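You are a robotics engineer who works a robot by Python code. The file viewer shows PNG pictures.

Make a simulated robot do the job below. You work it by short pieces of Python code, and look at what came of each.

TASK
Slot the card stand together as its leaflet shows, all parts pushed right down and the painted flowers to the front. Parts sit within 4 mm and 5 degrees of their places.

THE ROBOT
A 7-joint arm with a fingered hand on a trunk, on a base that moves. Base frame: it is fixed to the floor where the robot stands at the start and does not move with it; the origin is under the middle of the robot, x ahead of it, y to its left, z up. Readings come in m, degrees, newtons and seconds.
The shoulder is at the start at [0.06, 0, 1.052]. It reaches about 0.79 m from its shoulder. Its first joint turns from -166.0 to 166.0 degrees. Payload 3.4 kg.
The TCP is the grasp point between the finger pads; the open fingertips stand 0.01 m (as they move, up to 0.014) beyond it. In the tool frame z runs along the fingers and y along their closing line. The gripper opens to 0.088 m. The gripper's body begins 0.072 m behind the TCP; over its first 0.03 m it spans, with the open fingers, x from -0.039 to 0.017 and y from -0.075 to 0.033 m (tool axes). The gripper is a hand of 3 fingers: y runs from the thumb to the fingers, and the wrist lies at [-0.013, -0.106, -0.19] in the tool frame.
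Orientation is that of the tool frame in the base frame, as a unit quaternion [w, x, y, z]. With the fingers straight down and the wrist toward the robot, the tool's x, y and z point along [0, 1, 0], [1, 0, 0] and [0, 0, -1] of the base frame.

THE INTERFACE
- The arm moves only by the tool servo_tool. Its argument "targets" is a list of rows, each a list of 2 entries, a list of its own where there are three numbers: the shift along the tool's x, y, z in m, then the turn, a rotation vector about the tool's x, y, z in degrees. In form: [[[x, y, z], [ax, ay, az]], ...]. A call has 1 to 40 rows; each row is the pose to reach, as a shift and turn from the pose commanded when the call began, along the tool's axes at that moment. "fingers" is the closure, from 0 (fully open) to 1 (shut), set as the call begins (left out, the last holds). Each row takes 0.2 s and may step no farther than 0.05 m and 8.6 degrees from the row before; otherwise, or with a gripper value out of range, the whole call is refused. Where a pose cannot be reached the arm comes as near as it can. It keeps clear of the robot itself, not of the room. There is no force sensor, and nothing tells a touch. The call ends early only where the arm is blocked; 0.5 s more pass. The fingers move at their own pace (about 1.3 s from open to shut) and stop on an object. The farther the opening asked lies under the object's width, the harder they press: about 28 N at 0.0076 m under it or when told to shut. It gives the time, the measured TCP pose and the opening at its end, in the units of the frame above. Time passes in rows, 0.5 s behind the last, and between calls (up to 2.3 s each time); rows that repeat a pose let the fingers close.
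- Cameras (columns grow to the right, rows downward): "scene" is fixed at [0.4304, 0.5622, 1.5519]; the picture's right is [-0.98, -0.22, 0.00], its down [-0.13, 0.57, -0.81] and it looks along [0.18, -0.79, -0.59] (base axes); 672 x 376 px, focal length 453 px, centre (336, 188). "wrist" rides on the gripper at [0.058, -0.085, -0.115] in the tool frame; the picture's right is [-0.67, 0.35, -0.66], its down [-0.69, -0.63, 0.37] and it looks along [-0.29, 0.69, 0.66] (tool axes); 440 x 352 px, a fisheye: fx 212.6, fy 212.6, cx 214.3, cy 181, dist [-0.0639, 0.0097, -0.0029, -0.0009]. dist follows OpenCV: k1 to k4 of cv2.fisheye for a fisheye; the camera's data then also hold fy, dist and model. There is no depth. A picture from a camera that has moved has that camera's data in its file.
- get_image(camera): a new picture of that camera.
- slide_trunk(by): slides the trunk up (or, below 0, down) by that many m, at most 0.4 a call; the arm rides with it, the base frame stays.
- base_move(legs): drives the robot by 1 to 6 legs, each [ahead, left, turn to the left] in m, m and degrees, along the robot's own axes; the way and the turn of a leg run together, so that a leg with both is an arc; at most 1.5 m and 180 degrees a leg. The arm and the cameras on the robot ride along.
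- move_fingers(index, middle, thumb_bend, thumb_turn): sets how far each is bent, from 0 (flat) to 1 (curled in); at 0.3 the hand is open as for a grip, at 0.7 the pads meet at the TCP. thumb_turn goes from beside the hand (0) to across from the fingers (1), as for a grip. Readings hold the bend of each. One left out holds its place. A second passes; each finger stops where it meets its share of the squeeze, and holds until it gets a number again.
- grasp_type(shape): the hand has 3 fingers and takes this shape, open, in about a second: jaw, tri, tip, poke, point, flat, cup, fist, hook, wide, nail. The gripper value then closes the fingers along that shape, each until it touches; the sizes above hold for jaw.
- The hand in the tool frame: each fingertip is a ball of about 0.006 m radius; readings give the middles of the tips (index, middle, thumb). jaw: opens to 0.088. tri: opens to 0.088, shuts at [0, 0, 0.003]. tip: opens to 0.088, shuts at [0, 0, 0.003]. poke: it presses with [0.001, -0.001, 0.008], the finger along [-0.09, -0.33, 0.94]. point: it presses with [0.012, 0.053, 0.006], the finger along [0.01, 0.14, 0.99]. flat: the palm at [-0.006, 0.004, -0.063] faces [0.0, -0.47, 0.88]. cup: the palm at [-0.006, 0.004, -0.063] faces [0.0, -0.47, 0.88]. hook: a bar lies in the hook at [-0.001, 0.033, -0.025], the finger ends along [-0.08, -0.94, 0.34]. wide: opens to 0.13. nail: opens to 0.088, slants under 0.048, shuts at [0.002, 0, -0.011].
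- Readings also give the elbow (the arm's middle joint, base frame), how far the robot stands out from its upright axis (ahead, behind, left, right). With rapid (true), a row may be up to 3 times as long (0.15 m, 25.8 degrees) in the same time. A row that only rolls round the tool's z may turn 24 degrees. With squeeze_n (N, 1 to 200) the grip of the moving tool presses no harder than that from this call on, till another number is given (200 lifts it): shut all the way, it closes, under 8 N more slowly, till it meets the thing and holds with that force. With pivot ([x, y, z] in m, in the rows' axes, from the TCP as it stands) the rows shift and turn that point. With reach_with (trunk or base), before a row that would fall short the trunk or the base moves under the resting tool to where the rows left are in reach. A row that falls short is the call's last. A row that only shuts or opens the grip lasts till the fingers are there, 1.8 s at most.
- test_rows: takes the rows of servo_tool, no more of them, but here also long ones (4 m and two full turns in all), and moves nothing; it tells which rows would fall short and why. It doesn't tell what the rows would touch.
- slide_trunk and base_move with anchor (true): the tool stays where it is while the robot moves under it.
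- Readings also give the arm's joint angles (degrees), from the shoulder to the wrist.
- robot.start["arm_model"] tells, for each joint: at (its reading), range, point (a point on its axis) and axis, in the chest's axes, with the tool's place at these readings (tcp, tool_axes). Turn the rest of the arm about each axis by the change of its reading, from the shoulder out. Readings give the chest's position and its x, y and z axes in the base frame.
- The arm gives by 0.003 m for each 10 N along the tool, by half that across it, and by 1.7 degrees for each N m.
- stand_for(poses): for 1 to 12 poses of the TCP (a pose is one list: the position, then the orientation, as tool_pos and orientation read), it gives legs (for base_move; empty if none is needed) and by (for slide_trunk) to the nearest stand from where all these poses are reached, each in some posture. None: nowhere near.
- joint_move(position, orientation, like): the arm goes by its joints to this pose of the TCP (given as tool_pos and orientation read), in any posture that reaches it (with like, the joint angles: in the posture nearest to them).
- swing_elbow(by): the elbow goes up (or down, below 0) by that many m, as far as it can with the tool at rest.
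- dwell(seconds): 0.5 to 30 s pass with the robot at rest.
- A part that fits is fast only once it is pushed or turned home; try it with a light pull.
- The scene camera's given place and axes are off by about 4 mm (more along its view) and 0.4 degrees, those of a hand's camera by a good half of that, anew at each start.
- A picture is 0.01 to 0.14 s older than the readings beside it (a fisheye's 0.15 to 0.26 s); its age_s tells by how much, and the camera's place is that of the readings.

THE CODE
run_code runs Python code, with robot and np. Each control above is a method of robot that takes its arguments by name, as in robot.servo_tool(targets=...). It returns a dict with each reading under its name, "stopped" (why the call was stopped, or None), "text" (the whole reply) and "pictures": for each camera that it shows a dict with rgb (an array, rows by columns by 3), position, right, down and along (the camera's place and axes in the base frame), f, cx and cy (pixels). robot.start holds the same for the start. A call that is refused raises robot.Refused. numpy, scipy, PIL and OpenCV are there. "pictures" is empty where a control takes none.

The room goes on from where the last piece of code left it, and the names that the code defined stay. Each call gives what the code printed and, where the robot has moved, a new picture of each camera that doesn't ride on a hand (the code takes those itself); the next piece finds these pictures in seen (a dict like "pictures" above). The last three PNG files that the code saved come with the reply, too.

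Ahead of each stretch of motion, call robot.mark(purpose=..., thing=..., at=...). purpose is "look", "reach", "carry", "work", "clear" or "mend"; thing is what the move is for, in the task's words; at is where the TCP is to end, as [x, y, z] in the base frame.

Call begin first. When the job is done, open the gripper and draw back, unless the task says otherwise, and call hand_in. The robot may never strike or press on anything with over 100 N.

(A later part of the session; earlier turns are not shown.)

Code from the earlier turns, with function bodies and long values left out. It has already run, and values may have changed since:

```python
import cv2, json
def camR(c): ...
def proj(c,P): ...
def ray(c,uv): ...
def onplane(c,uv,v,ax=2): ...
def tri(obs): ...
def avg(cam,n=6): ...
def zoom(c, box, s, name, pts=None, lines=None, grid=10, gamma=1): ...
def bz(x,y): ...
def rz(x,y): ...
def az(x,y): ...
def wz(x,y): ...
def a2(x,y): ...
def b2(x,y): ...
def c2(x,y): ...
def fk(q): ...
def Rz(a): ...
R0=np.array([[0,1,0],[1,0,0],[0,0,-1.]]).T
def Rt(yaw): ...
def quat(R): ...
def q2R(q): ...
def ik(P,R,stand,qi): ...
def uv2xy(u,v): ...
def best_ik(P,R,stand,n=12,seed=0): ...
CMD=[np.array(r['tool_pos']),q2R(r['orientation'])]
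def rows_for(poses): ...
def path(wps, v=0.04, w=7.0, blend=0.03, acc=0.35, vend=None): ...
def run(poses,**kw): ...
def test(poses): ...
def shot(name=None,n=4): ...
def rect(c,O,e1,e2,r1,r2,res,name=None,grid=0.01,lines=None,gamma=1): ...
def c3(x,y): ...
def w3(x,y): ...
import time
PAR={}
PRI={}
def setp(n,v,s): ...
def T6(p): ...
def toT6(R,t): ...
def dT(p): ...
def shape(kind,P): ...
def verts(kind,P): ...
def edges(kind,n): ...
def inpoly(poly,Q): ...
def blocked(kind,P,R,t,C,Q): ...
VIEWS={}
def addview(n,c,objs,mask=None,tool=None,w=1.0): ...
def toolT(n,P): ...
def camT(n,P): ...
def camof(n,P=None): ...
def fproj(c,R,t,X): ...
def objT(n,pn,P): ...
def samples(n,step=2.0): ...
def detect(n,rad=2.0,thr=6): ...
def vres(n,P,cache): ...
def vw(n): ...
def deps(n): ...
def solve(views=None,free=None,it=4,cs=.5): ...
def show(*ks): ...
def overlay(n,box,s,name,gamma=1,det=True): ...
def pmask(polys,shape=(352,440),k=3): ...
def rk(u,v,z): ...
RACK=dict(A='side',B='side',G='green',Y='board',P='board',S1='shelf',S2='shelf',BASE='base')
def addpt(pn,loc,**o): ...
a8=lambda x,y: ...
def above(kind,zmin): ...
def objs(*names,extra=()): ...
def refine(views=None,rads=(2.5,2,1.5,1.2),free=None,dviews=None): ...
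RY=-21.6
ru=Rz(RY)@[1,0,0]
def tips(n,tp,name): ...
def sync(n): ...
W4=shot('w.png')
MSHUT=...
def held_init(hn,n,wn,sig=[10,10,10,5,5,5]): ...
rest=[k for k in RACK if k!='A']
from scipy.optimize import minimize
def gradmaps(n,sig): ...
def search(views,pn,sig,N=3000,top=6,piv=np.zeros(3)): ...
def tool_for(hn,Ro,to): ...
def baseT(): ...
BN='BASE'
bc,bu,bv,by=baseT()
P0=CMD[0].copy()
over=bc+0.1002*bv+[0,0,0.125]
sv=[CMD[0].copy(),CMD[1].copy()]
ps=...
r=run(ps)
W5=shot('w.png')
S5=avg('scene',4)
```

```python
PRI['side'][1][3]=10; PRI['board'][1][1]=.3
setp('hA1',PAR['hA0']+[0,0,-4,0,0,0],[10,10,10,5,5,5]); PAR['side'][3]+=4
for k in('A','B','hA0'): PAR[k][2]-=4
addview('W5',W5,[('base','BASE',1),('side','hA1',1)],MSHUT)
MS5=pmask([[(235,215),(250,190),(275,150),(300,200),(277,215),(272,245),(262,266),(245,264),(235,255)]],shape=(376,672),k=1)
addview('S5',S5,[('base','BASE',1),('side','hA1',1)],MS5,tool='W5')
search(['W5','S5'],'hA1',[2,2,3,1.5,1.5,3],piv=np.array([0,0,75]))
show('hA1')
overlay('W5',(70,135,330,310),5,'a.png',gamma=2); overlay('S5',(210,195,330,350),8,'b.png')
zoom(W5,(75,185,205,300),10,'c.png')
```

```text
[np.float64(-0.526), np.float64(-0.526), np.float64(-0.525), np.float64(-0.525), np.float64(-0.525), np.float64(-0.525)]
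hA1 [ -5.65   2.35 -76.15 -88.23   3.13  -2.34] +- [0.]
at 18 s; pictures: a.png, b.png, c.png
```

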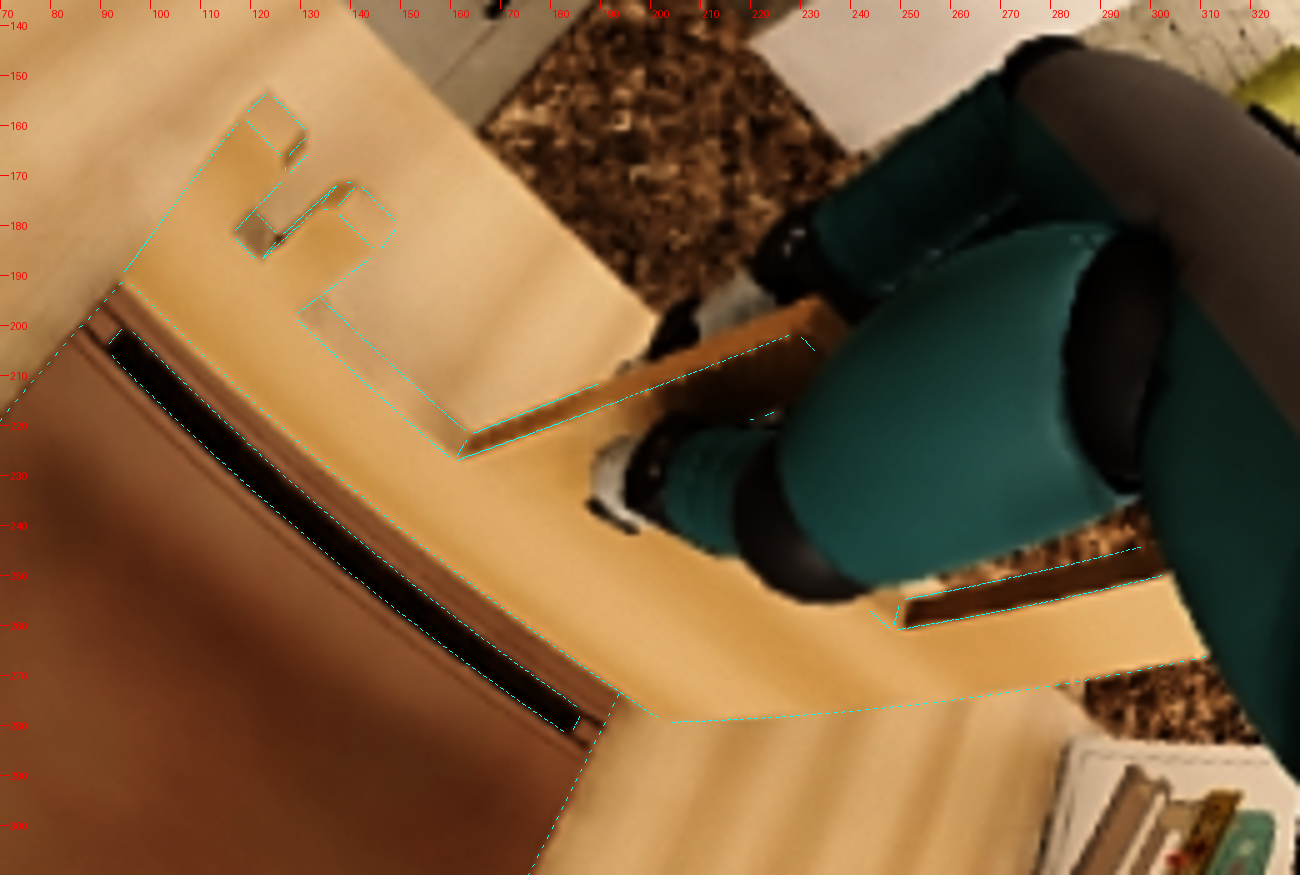

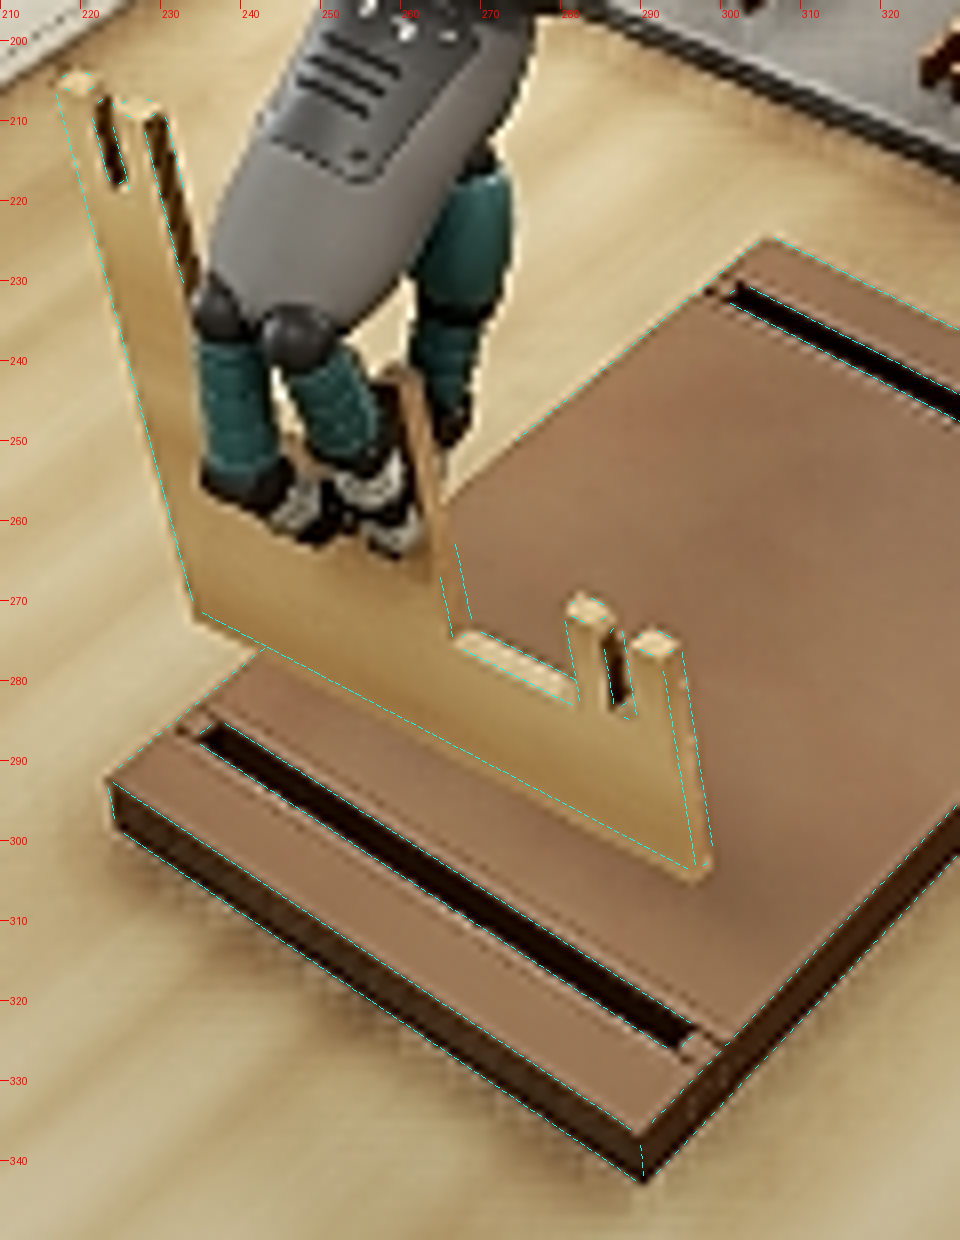

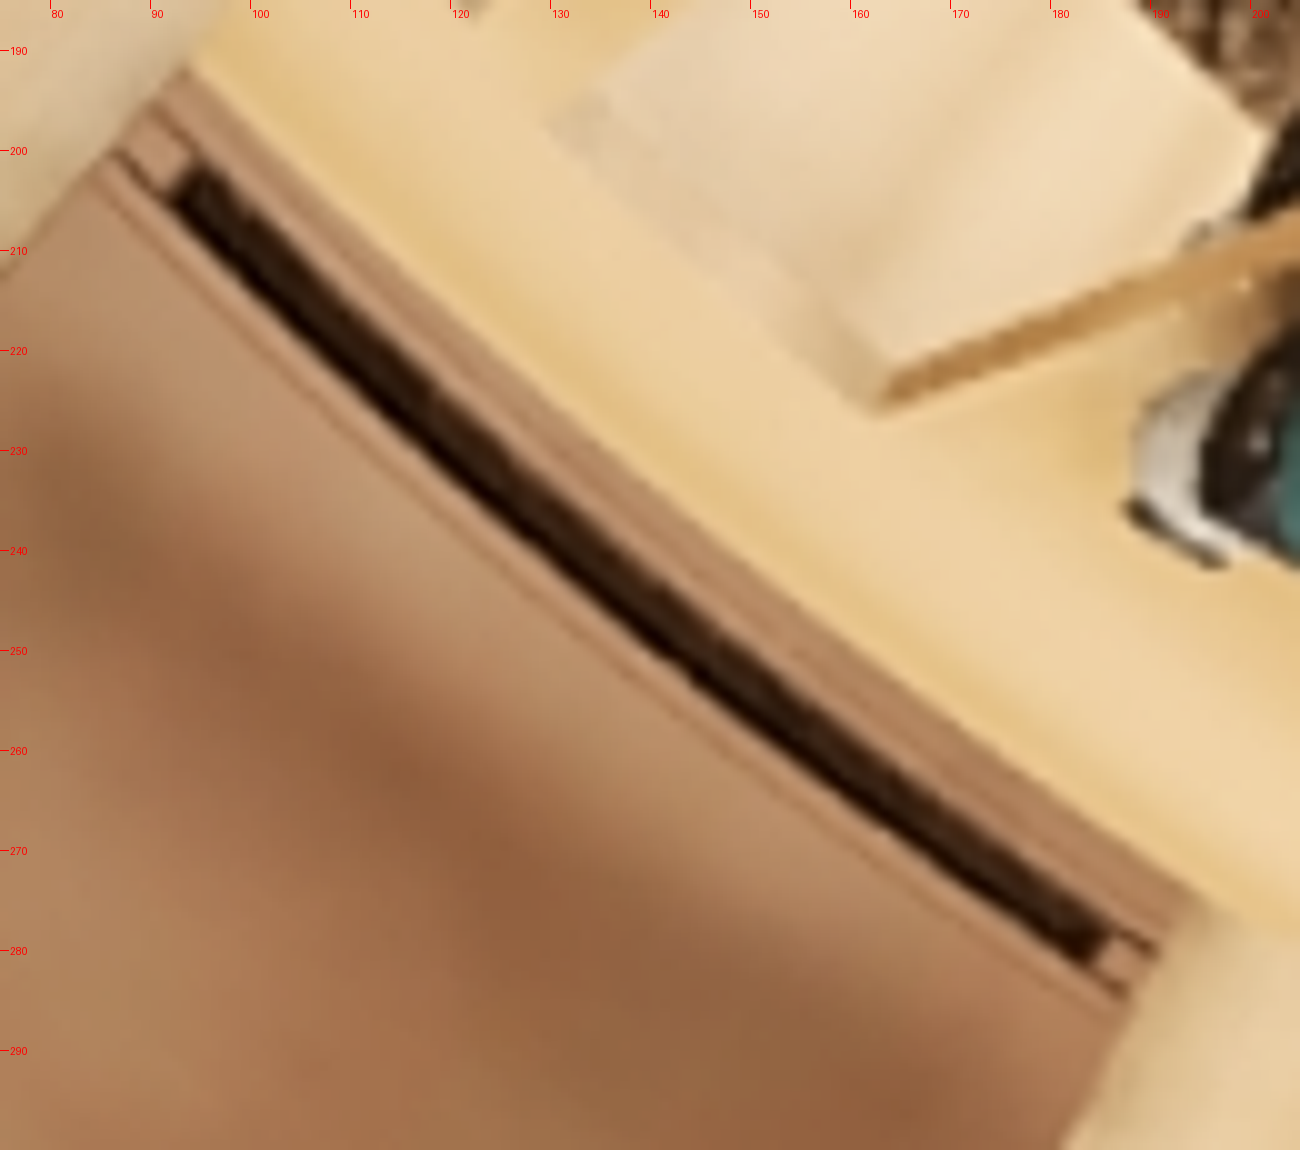

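```python
PAR['side'][3]+=2
for k in('A','B','hA0','hA1'): PAR[k][2]-=2
for k in('W4','W5'): PRI['n_'+k][1][:]=[.9,.9,.9,.12,.12,.12]
for k in('W0','W1','W2','W3'): PRI['n_'+k][1][:]=[.9,.9,.9,.12,.12,.12]
t0=time.time(); refine(rads=(2,1.5,1.2)); print(time.time()-t0)
show('mount','scene','BASE','hA1','side','base','bslot','n_W5','A','B')
print(toT6(*objT('W5','hA1',PAR)))
overlay('W5',(70,135,330,310),5,'a.png',gamma=2); overlay('S5',(210,195,330,350),8,'b.png')
```

```text
{'S0': (983, 0.09), 'W0': (628, 0.19), 'W1': (795, 0.21), 'W2': (1228, 0.08), 'W3': (639, 0.14), 'W4': (634, 0.16), 'W5': (514, 0.11), 'S5': (531, 0.06)}
7.960690259933472
mount [-0.95  1.41  0.03  0.13  0.02 -0.27] +- [0.7  0.79 1.75 0.09 0.07 0.11]
scene [-3.96  0.43  1.27  0.01  0.12 -0.23] +- [2.11 1.65 2.34 0.08 0.1  0.11]
BASE [635.3  -45.48 878.44  66.06   0.     0.01] +- [0.86 0.8  1.87 0.11 0.05 0.05]
hA1 [ -6.34   2.71 -76.73 -87.92   2.74  -1.9 ] +- [0.82 0.77 1.84 0.13 0.16 0.13]
side [62.   26.11  6.22 69.73 45.12 29.69 24.8   5.89  2.  ] +- [0.14 0.11 0.17 0.4  0.19 0.23 0.35 0.06 0.14]
base [250.12 169.8   18.21] +- [0.53 0.4  0.22]
bslot [100.09   8.3  153.29   0.09] +- [0.22 0.12 1.09 0.52]
n_W5 [ 0.13 -0.09 -0.89  0.03 -0.04 -0.04] +- [0.79 0.82 0.61 0.11 0.1  0.08]
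A [ 675.54 -388.93  866.55 -111.68   -0.04   -0.13] +- [1.   0.91 1.94 0.17 0.09 0.18]
B [ 609.43 -555.95  866.73   68.49    0.01    0.04] +- [1.1  1.02 1.96 0.14 0.09 0.15]
[670.5441  44.8827 926.6725 -21.5789   2.5367  -1.3913]
at 18 s; pictures: a.png, b.png
```

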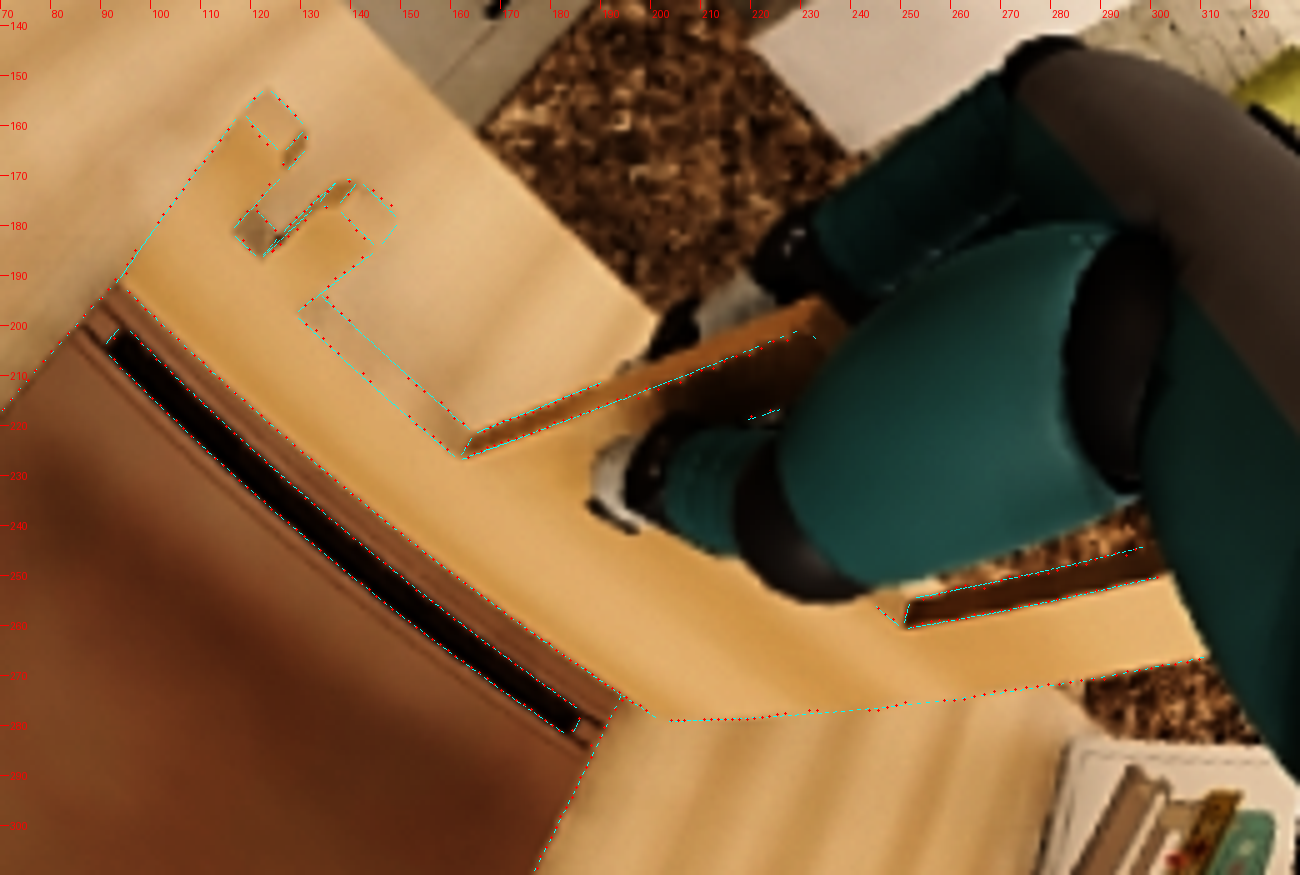

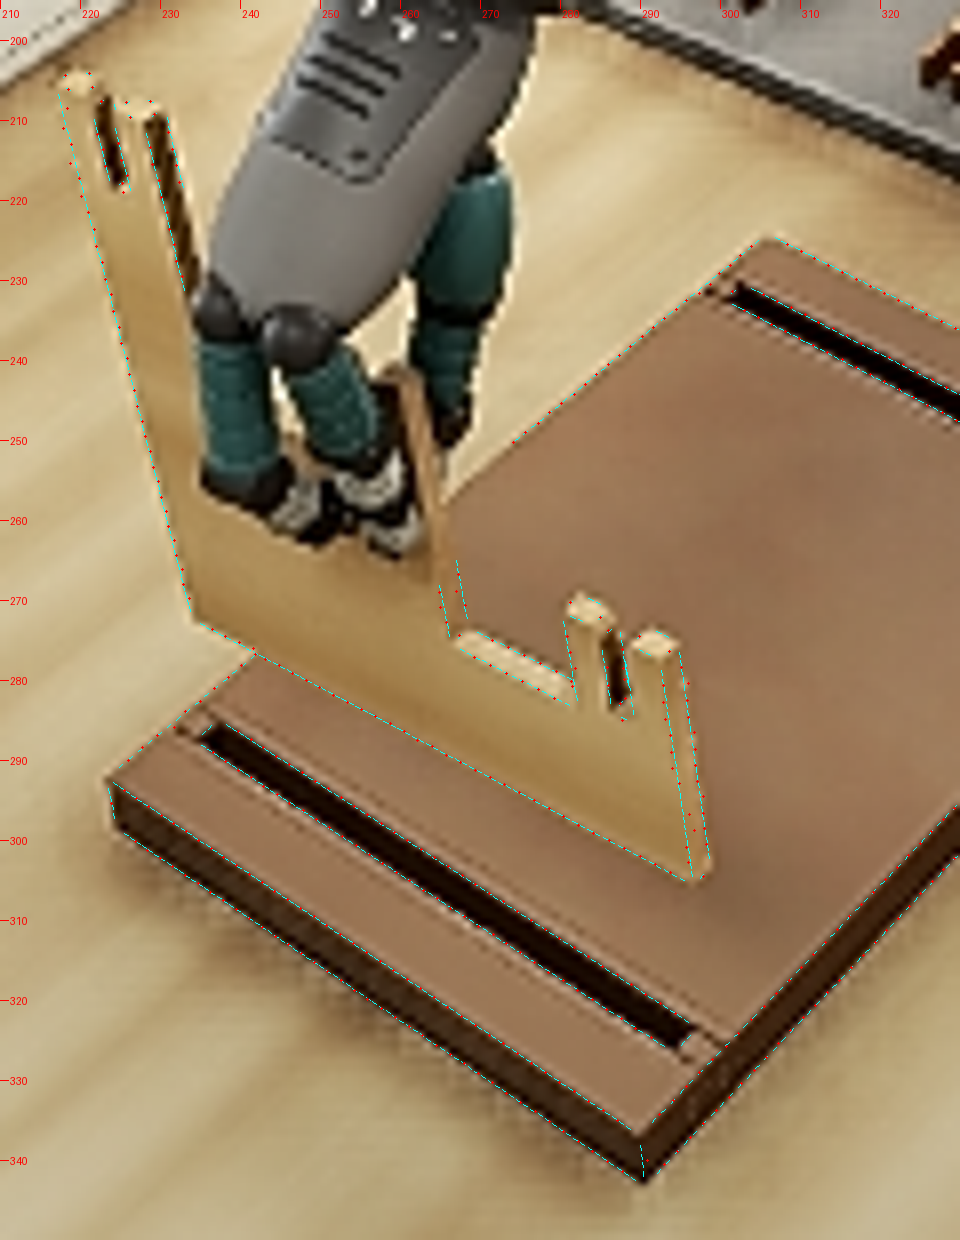

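```python
sync('W5')
bc,bu,bv,by=baseT()
def side_goal(sgn,dz): 
    bc,bu,bv,by=baseT(); return Rz(by), bc+sgn*0.1*bv+[0,0,dz]
def relbase(R_,t_):
    bc,bu,bv,by=baseT(); return toT6(Rz(-by)@R_,Rz(-by)@(t_-bc)).round(2)
P,R=tool_for('hA1',*side_goal(1,0.005))
robot.mark(purpose='carry',thing='first side panel',at=[float(x) for x in P-[0,0,0.017]])
r=run(path([(P,R)],v=0.02)); print(r['fingertips'])
def look(k,hn,hprev,kind,others,mask,smask=None,use=1):
    W=shot(); S=avg('scene',4)
    if hn!=hprev: setp(hn,PAR[hprev],[10,10,10,5,5,5])
    ob=list(others)+[(kind,hn,use)]
    addview('W'+k,W,ob,mask); PRI['n_W'+k][1][:]=[.9,.9,.9,.12,.12,.12]
    addview('S'+k,S,ob,handmask('W'+k) if smask is None else smask,tool='W'+k)
    return W,S
def handmask(wn):
    R_,t_=toolT(wn,PAR); c=camof('S0'); m=np.zeros((376,672),np.uint8)
    caps=[((.005,.008,.002),(.012,.03,-.02),.009),((.012,.03,-.02),(.008,.028,-.065),.012),((-.009,.008,.002),(-.015,.03,-.02),.009),((-.015,.03,-.02),(-.016,.028,-.065),.012),
      ((0,-.01,.002),(0,-.035,-.025),.01),((0,-.035,-.025),(0,-.04,-.08),.016),((-.008,.008,-.075),(-.013,-.06,-.145),.032),((-.013,-.06,-.145),(-.013,-.106,-.19),.048),((-.013,-.07,-.15),(.058,-.085,-.115),.022)]
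    for a,b,rad in caps:
        for s in np.linspace(0,1,10):
            X=t_+R_@(np.array(a)*(1-s)+np.array(b)*s); q=proj(c,X)[0]; cv2.circle(m,(int(q[0]),int(q[1])),int(rad*c['f']/np.linalg.norm(X-c['position'])+1.5),1,-1)
    return m>0
W6,S6=look('6','hA2','hA1','side',[('base','BASE',1)],MSHUT)
refine(['W6','S6'],rads=(2,1.5,1.2),free=['hA2','n_W6'])
show('hA1','hA2','n_W6'); print(relbase(*objT('W6','hA2',PAR)))
overlay('W6',(70,135,330,310),5,'a.png',gamma=2); overlay('S6',(210,205,330,350),8,'b.png')
```

```text
sync [-2.   2.2  2.2] [ 0.39 -0.37  0.25]
t 19.1 n 5 pos [0.6754, 0.0481, 0.9608] err mm [-1.3 -1.5  0.4] deg [-0.28  0.14 -0.07] open 0.0001 stopped None q [-3.7, 50.9, 50.0, 81.5, -12.3, 33.6, -48.1] chest z 1.1021
[[0.0059, 0.003, 0.0042], [-0.0072, 0.0045, 0.0033], [0.0004, -0.0079, 0.0029]]
{'W6': (466, 0.13), 'S6': (465, 0.06)}
hA1 [ -6.34   2.71 -76.73 -87.92   2.74  -1.9 ] +- [0.82 0.77 1.84 0.13 0.16 0.13]
hA2 [ -6.58   3.04 -77.03 -87.76   3.07  -2.12] +- [0.12 0.15 0.26 0.08 0.13 0.09]
n_W6 [-1.35  0.67 -0.16  0.07  0.    0.03] +- [0.15 0.18 0.2  0.09 0.09 0.07]
[-0.02 98.74  6.    0.19  0.32 -0.5 ]
at 19 s; pictures: scene, a.png, b.png
```

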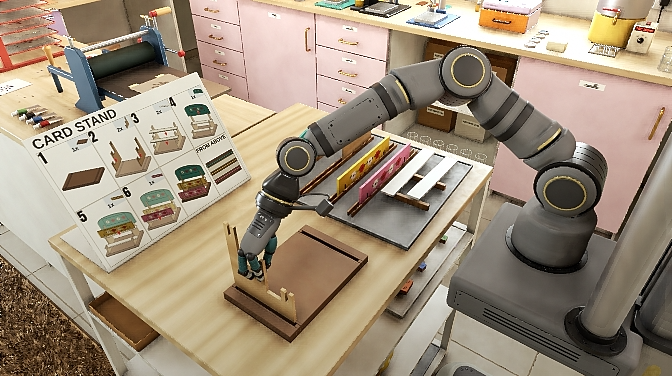

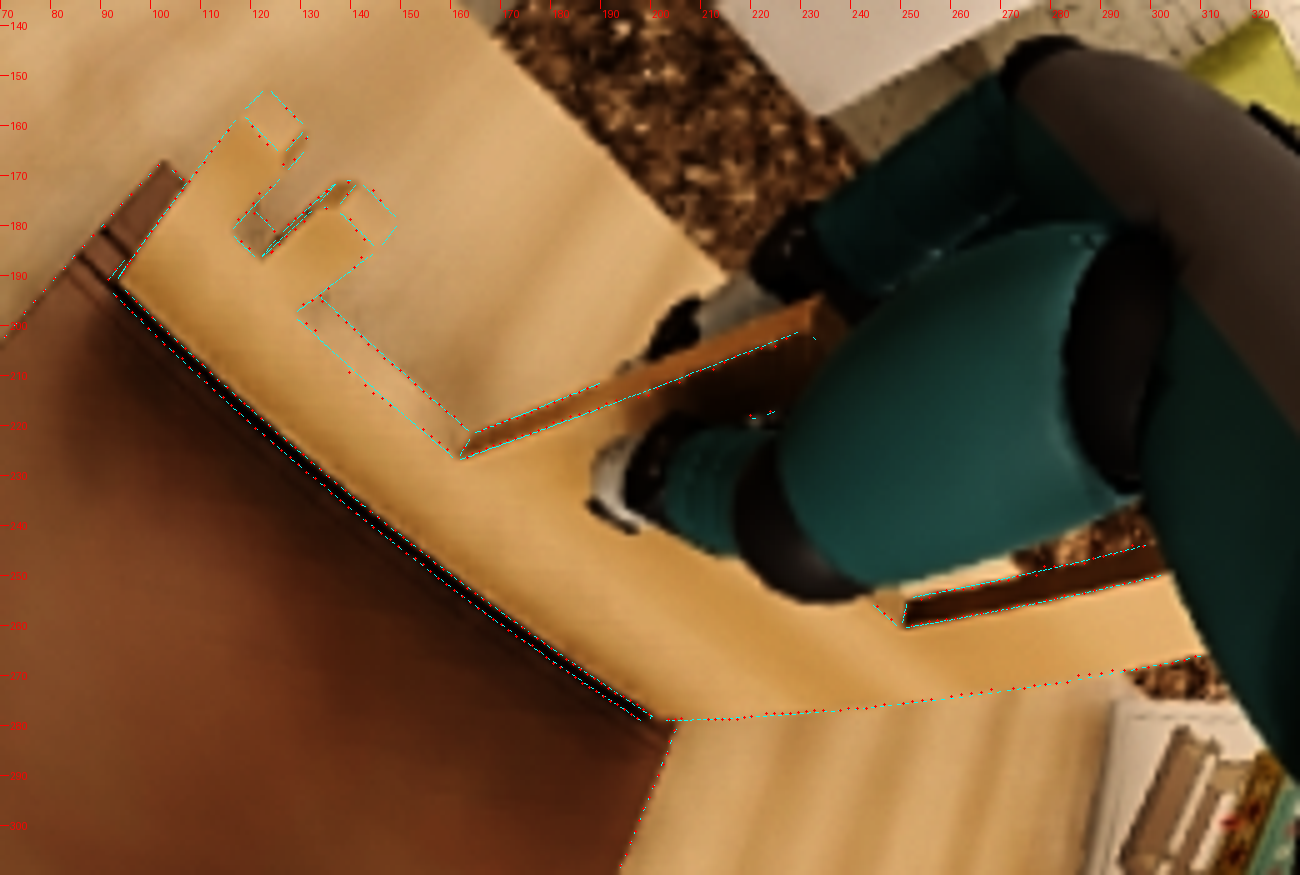

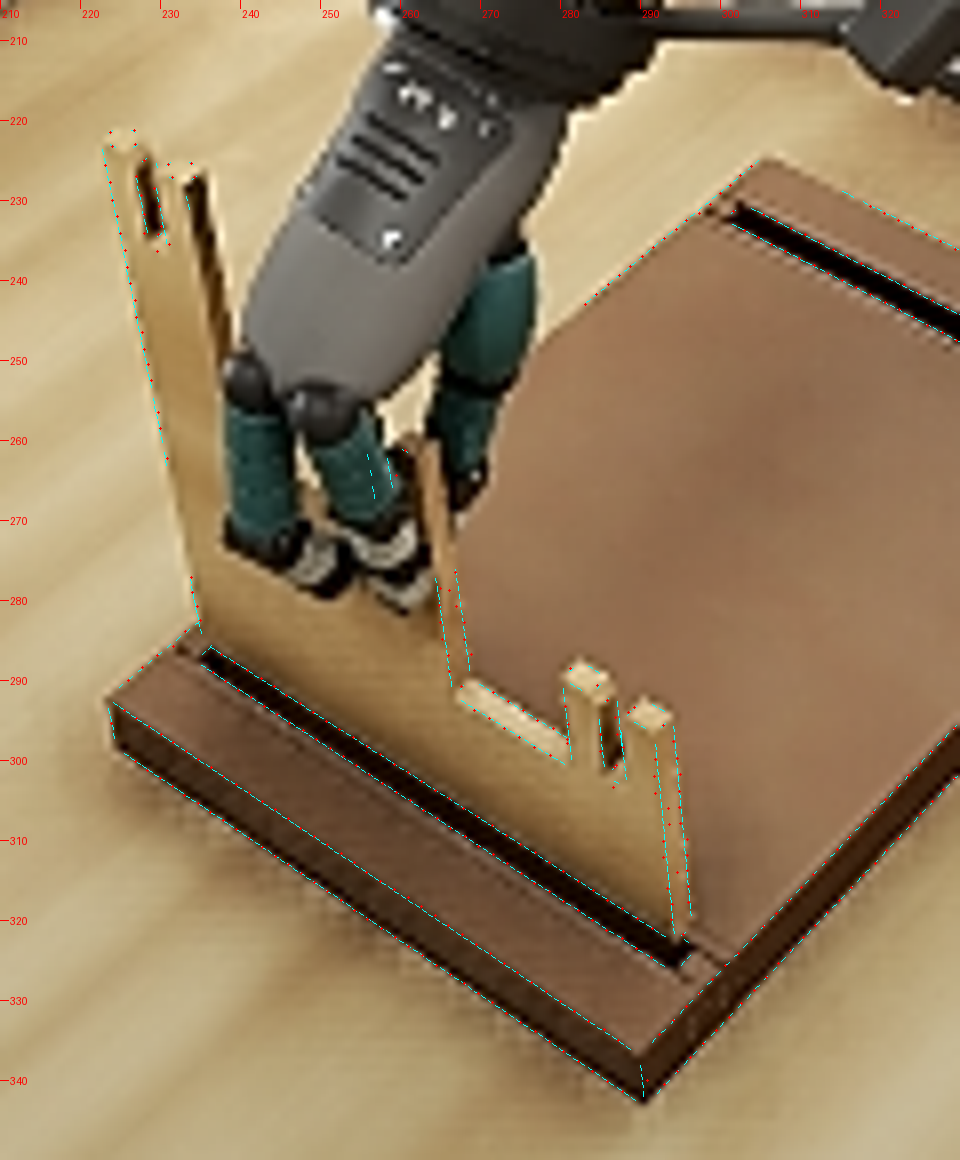

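```python
sync('W6')
robot.mark(purpose='work',thing='first side panel',at=[float(x) for x in tool_for('hA2',*side_goal(1,-0.012))[0]])
ps=[tool_for('hA2',*side_goal(1,dz)) for dz in(0.004,0.002,-0.0005,-0.003,-0.006,-0.009)]
r=run(ps); print(r['fingertips'])
W7,S7=look('7','hA3','hA2','side',[('base','BASE',1)],MSHUT,use=above('side',.012))
refine(['W7','S7'],rads=(2.5,1.5,1.2),free=['hA3','n_W7'])
show('hA2','hA3','n_W7'); print(relbase(*objT('W7','hA3',PAR)))
overlay('W7',(70,135,330,310),5,'a.png',gamma=2); overlay('S7',(210,205,330,350),8,'b.png')
```

```text
sync [-0.  -0.7  1.3] [-0.24  0.1   0.02]
t 20.7 n 6 pos [0.677, 0.0468, 0.9478] err mm [ 0.4 -2.7  1.1] deg [0.05 0.32 0.01] open 0.0001 stopped None q [-3.4, 52.5, 49.8, 82.4, -12.6, 31.2, -49.1] chest z 1.1021
[[0.0053, 0.003, 0.0042], [-0.0072, 0.0045, 0.0033], [0.0004, -0.0079, 0.0029]]
{'W7': (413, 0.15), 'S7': (416, 0.07)}
hA2 [ -6.58   3.04 -77.03 -87.76   3.07  -2.12] +- [0.12 0.15 0.26 0.08 0.13 0.09]
hA3 [ -5.84   3.5  -77.24 -88.03   3.48  -1.7 ] +- [0.23 0.18 0.32 0.12 0.16 0.17]
n_W7 [ 0.15  0.78  0.72  0.   -0.03 -0.04] +- [0.14 0.18 0.2  0.1  0.09 0.07]
[-0.19 99.91 -8.64 -0.15  0.54  0.45]
at 21 s; pictures: scene, a.png, b.png
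```

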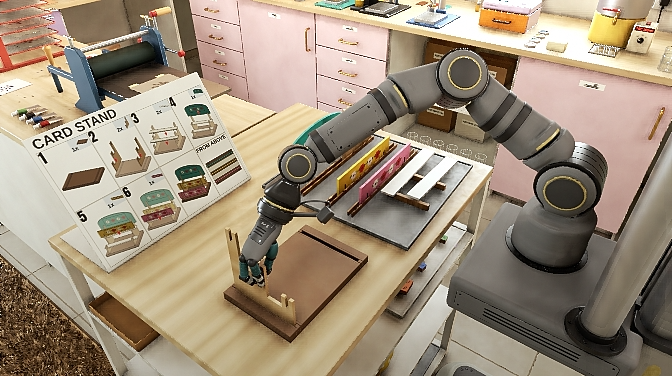

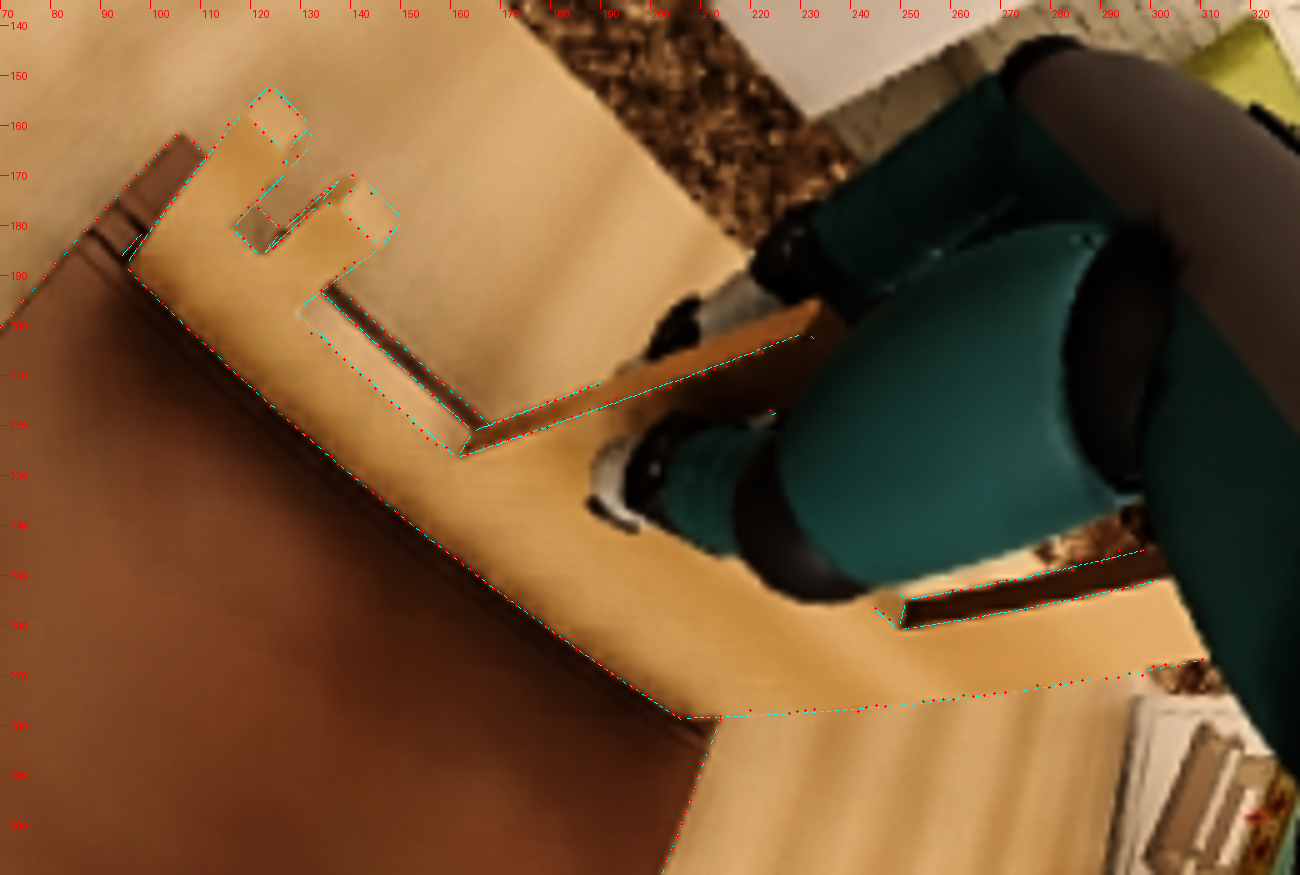

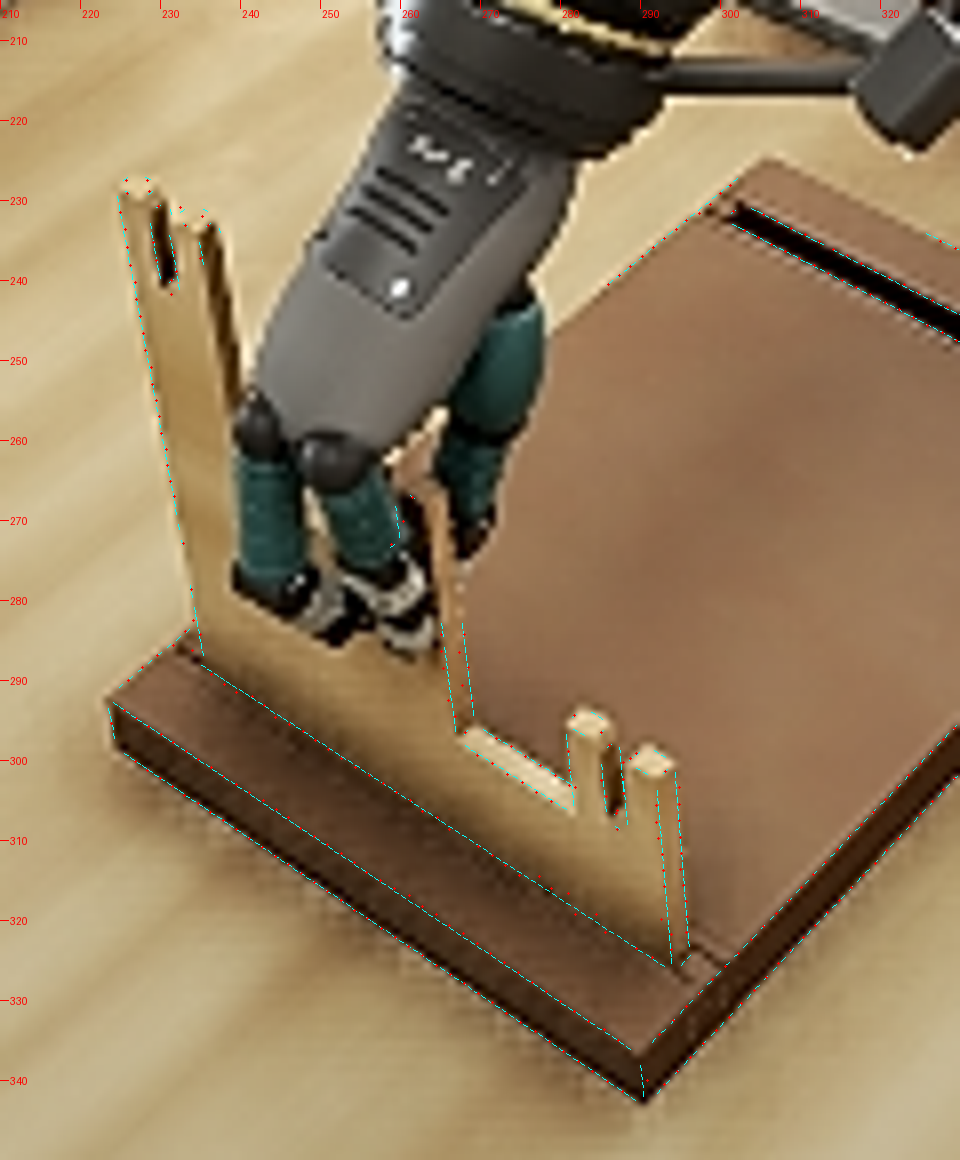

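```python
useL=lambda I,J,S: I<12
useO=lambda I,J,S: I<8
for n in('W6','S6','W7','S7'): VIEWS[n]['objs'][0]=('base','BASE',useL)
P0,Rc=CMD[0].copy(),CMD[1].copy()
r=run([(P0-[0,0,d],Rc) for d in(.003,.006,.008,.010)]); print(r['fingertips'])
W8,S8=look('8','hA4','hA3','side',[('base','BASE',useL)],MSHUT,use=above('side',.018))
refine(['W8','S8'],rads=(2.5,1.5,1.2),free=['hA4','n_W8'])
show('hA3','hA4','n_W8'); print(relbase(*objT('W8','hA4',PAR)), toolT('W8',PAR)[1]-CMD[0])
overlay('W8',(70,135,330,310),5,'a.png',gamma=2); overlay('S8',(210,205,330,350),8,'b.png')
```

```text
t 21.8 n 4 pos [0.6767, 0.0472, 0.9419] err mm [ 0.1 -2.3  5.2] deg [ 0.31 -0.1  -0.01] open 0.0001 stopped None q [-3.5, 53.2, 49.5, 82.7, -12.7, 30.1, -49.4] chest z 1.1019
[[0.0053, 0.003, 0.0042], [-0.0072, 0.0045, 0.0033], [0.0004, -0.0079, 0.0029]]
{'W8': (339, 0.17), 'S8': (373, 0.07)}
hA3 [ -5.84   3.5  -77.24 -88.03   3.48  -1.7 ] +- [0.23 0.18 0.32 0.12 0.16 0.17]
hA4 [ -6.07   3.18 -76.57 -87.88   3.19  -1.78] +- [0.23 0.17 0.3  0.12 0.15 0.17]
n_W8 [ 0.12  0.61 -0.66  0.09 -0.   -0.06] +- [0.14 0.22 0.19 0.09 0.1  0.08]
[  0.46  99.86 -14.32  -0.11   0.13   0.58] [ 0.0002 -0.0011  0.0042]
at 22 s; pictures: scene, a.png, b.png
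```

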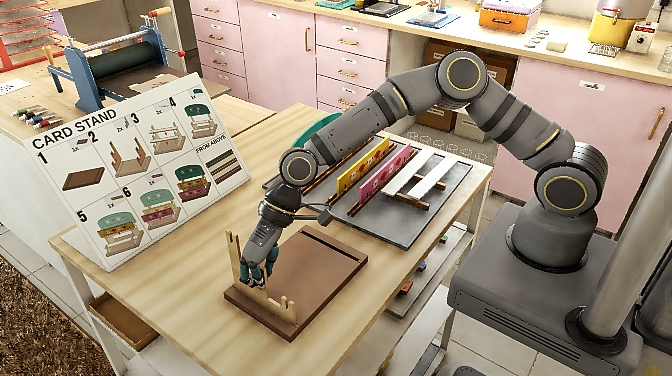

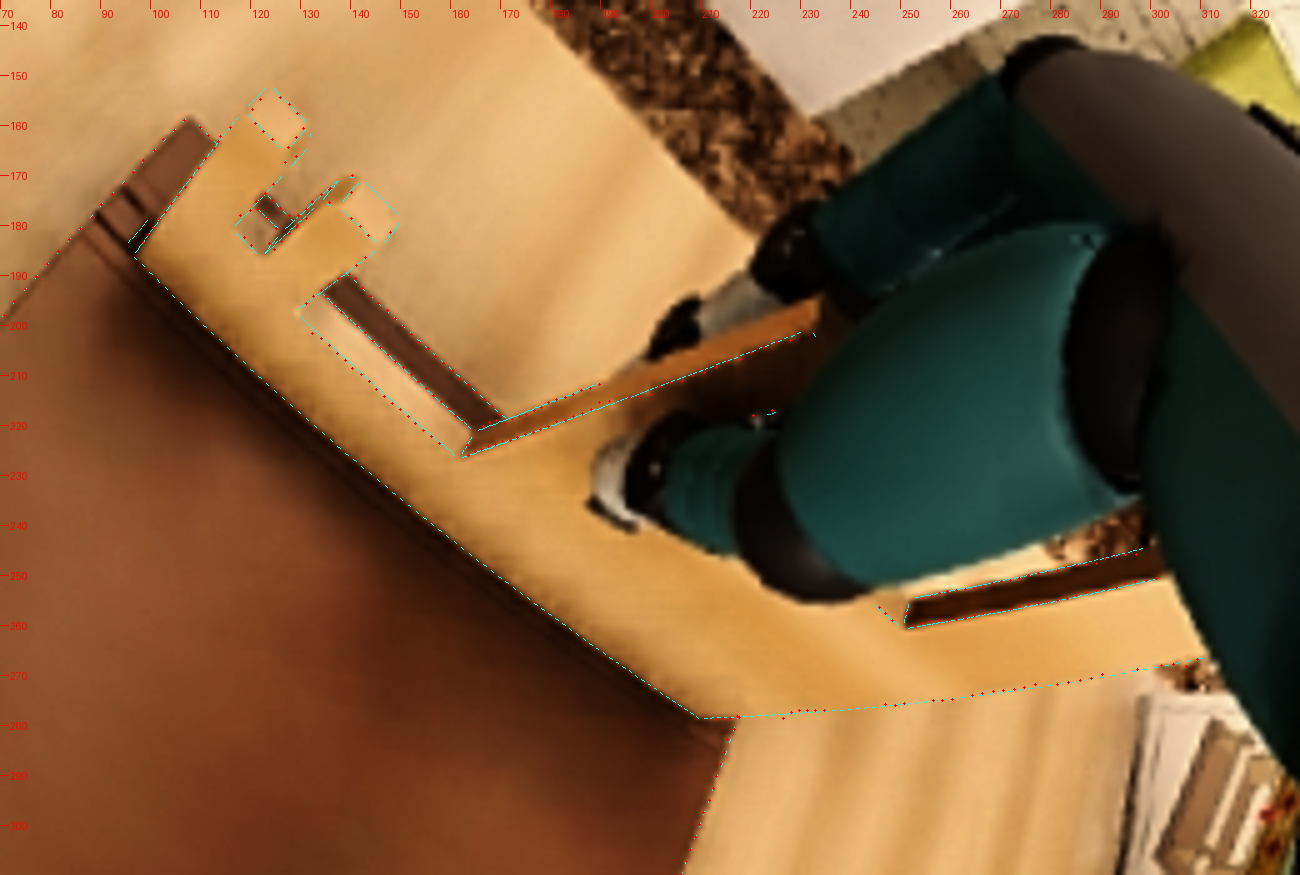

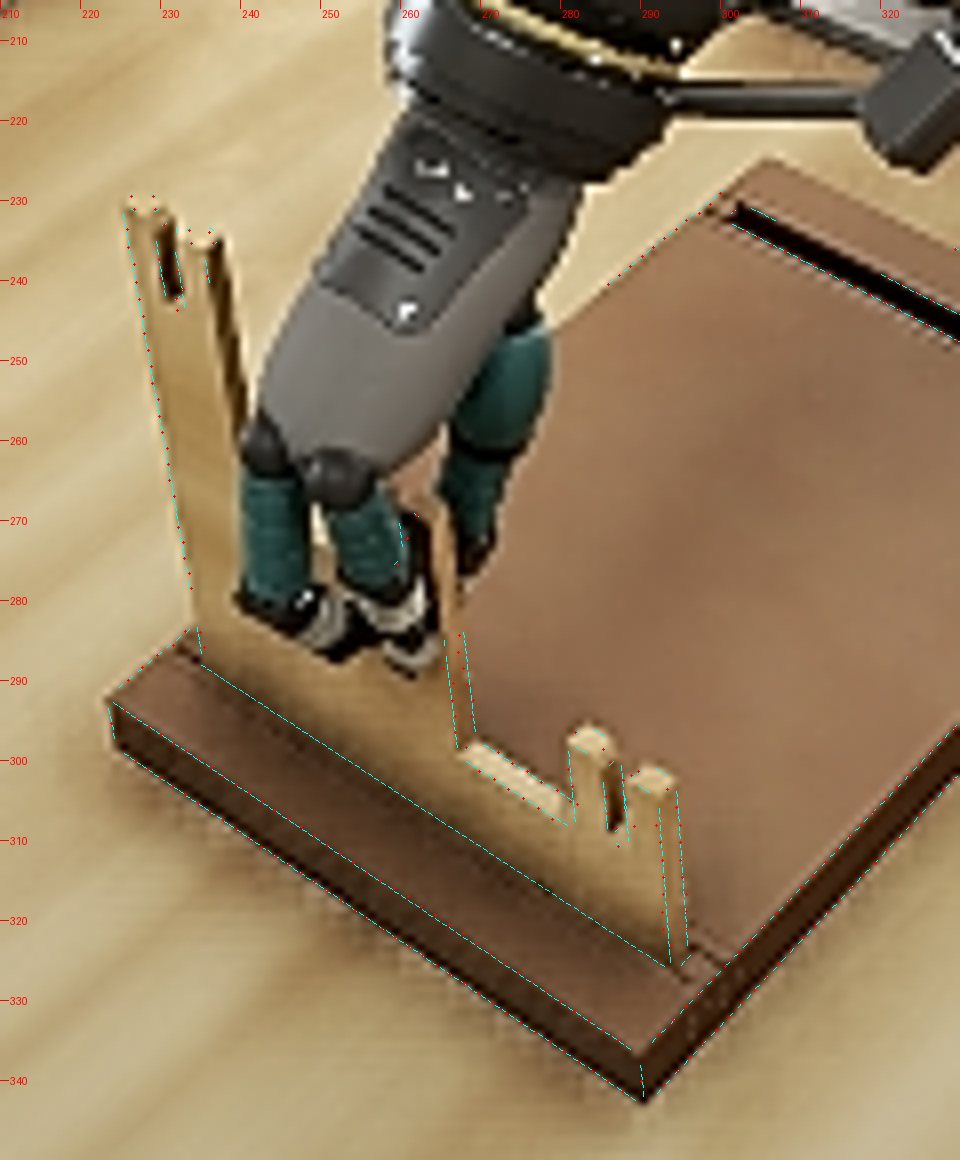

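```python
P0,Rc=CMD[0].copy(),CMD[1].copy()
r=run([(P0-[0,0,d],Rc) for d in(.002,.004)]); print(r['fingertips'])
W9,S9=look('9','hA5','hA4','side',[('base','BASE',useL)],MSHUT,use=above('side',.018))
refine(['W9','S9'],rads=(2.5,1.5,1.2),free=['hA5','n_W9'])
show('hA5','n_W9'); print(relbase(*objT('W9','hA5',PAR)), toolT('W9',PAR)[1]-CMD[0])
r=run([(P0+[0,0,d],Rc) for d in(.001,.005,.007)]); print(r['fingertips'])
setp('BASE2',PAR['BASE'],[5,5,5,2,2,2])
W10,S10=look('10','hA6','hA5','side',[('base','BASE2',useL)],MSHUT,use=above('side',.018))
refine(['W10','S10'],rads=(2.5,1.5,1.2),free=['hA6','n_W10','BASE2'])
show('hA6','n_W10','BASE','BASE2'); print(relbase(*objT('W10','hA6',PAR)), toolT('W10',PAR)[1]-CMD[0])
overlay('W10',(70,135,330,310),5,'a.png',gamma=2); overlay('S10',(210,205,380,350),7,'b.png')
```

```text
t 22.5 n 2 pos [0.6775, 0.0466, 0.9407] err mm [ 0.9 -2.9  8. ] deg [ 0.26 -0.32 -0.01] open 0.0001 stopped None q [-3.6, 53.3, 49.5, 82.7, -12.8, 29.9, -49.4] chest z 1.1022
[[0.0053, 0.003, 0.0042], [-0.0074, 0.005, 0.0019], [0.0004, -0.0079, 0.0029]]
{'W9': (345, 0.15), 'S9': (375, 0.07)}
hA5 [ -6.1    3.31 -76.12 -87.72   3.37  -1.89] +- [0.24 0.17 0.31 0.12 0.15 0.17]
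n_W9 [ 0.4   0.36  0.4   0.02 -0.05  0.03] +- [0.14 0.22 0.19 0.09 0.1  0.08]
[  0.46  99.91 -14.36  -0.01   0.25   0.61] [ 0.0002 -0.0012  0.0077]
t 23.3 n 3 pos [0.6773, 0.0461, 0.9423] err mm [ 0.7 -3.4 -1.4] deg [ 0.17  0.29 -0.01] open 0.0001 stopped None q [-3.4, 52.9, 49.6, 82.7, -12.6, 30.6, -49.3] chest z 1.1018
[[0.0062, 0.0033, 0.0044], [-0.0073, 0.005, 0.0031], [0.0004, -0.0079, 0.0029]]
{'W10': (345, 0.16), 'S10': (377, 0.05)}
hA6 [ -5.15   3.48 -77.01 -87.91   3.09  -1.19] +- [0.21 0.18 0.31 0.12 0.16 0.16]
n_W10 [-0.81  1.13 -1.56  0.07 -0.01 -0.02] +- [0.23 0.49 0.58 0.1  0.1  0.09]
BASE [635.3  -45.48 878.44  66.06   0.     0.01] +- [0.86 0.8  1.87 0.11 0.05 0.05]
BASE2 [635.15 -45.29 878.83  66.07  -0.05   0.  ] +- [0.19 0.42 0.51 0.08 0.1  0.15]
[  0.27 100.11 -13.88  -0.08   0.25   1.04] [ 0.0003 -0.0017 -0.0019]
at 23 s; pictures: scene, a.png, b.png
```

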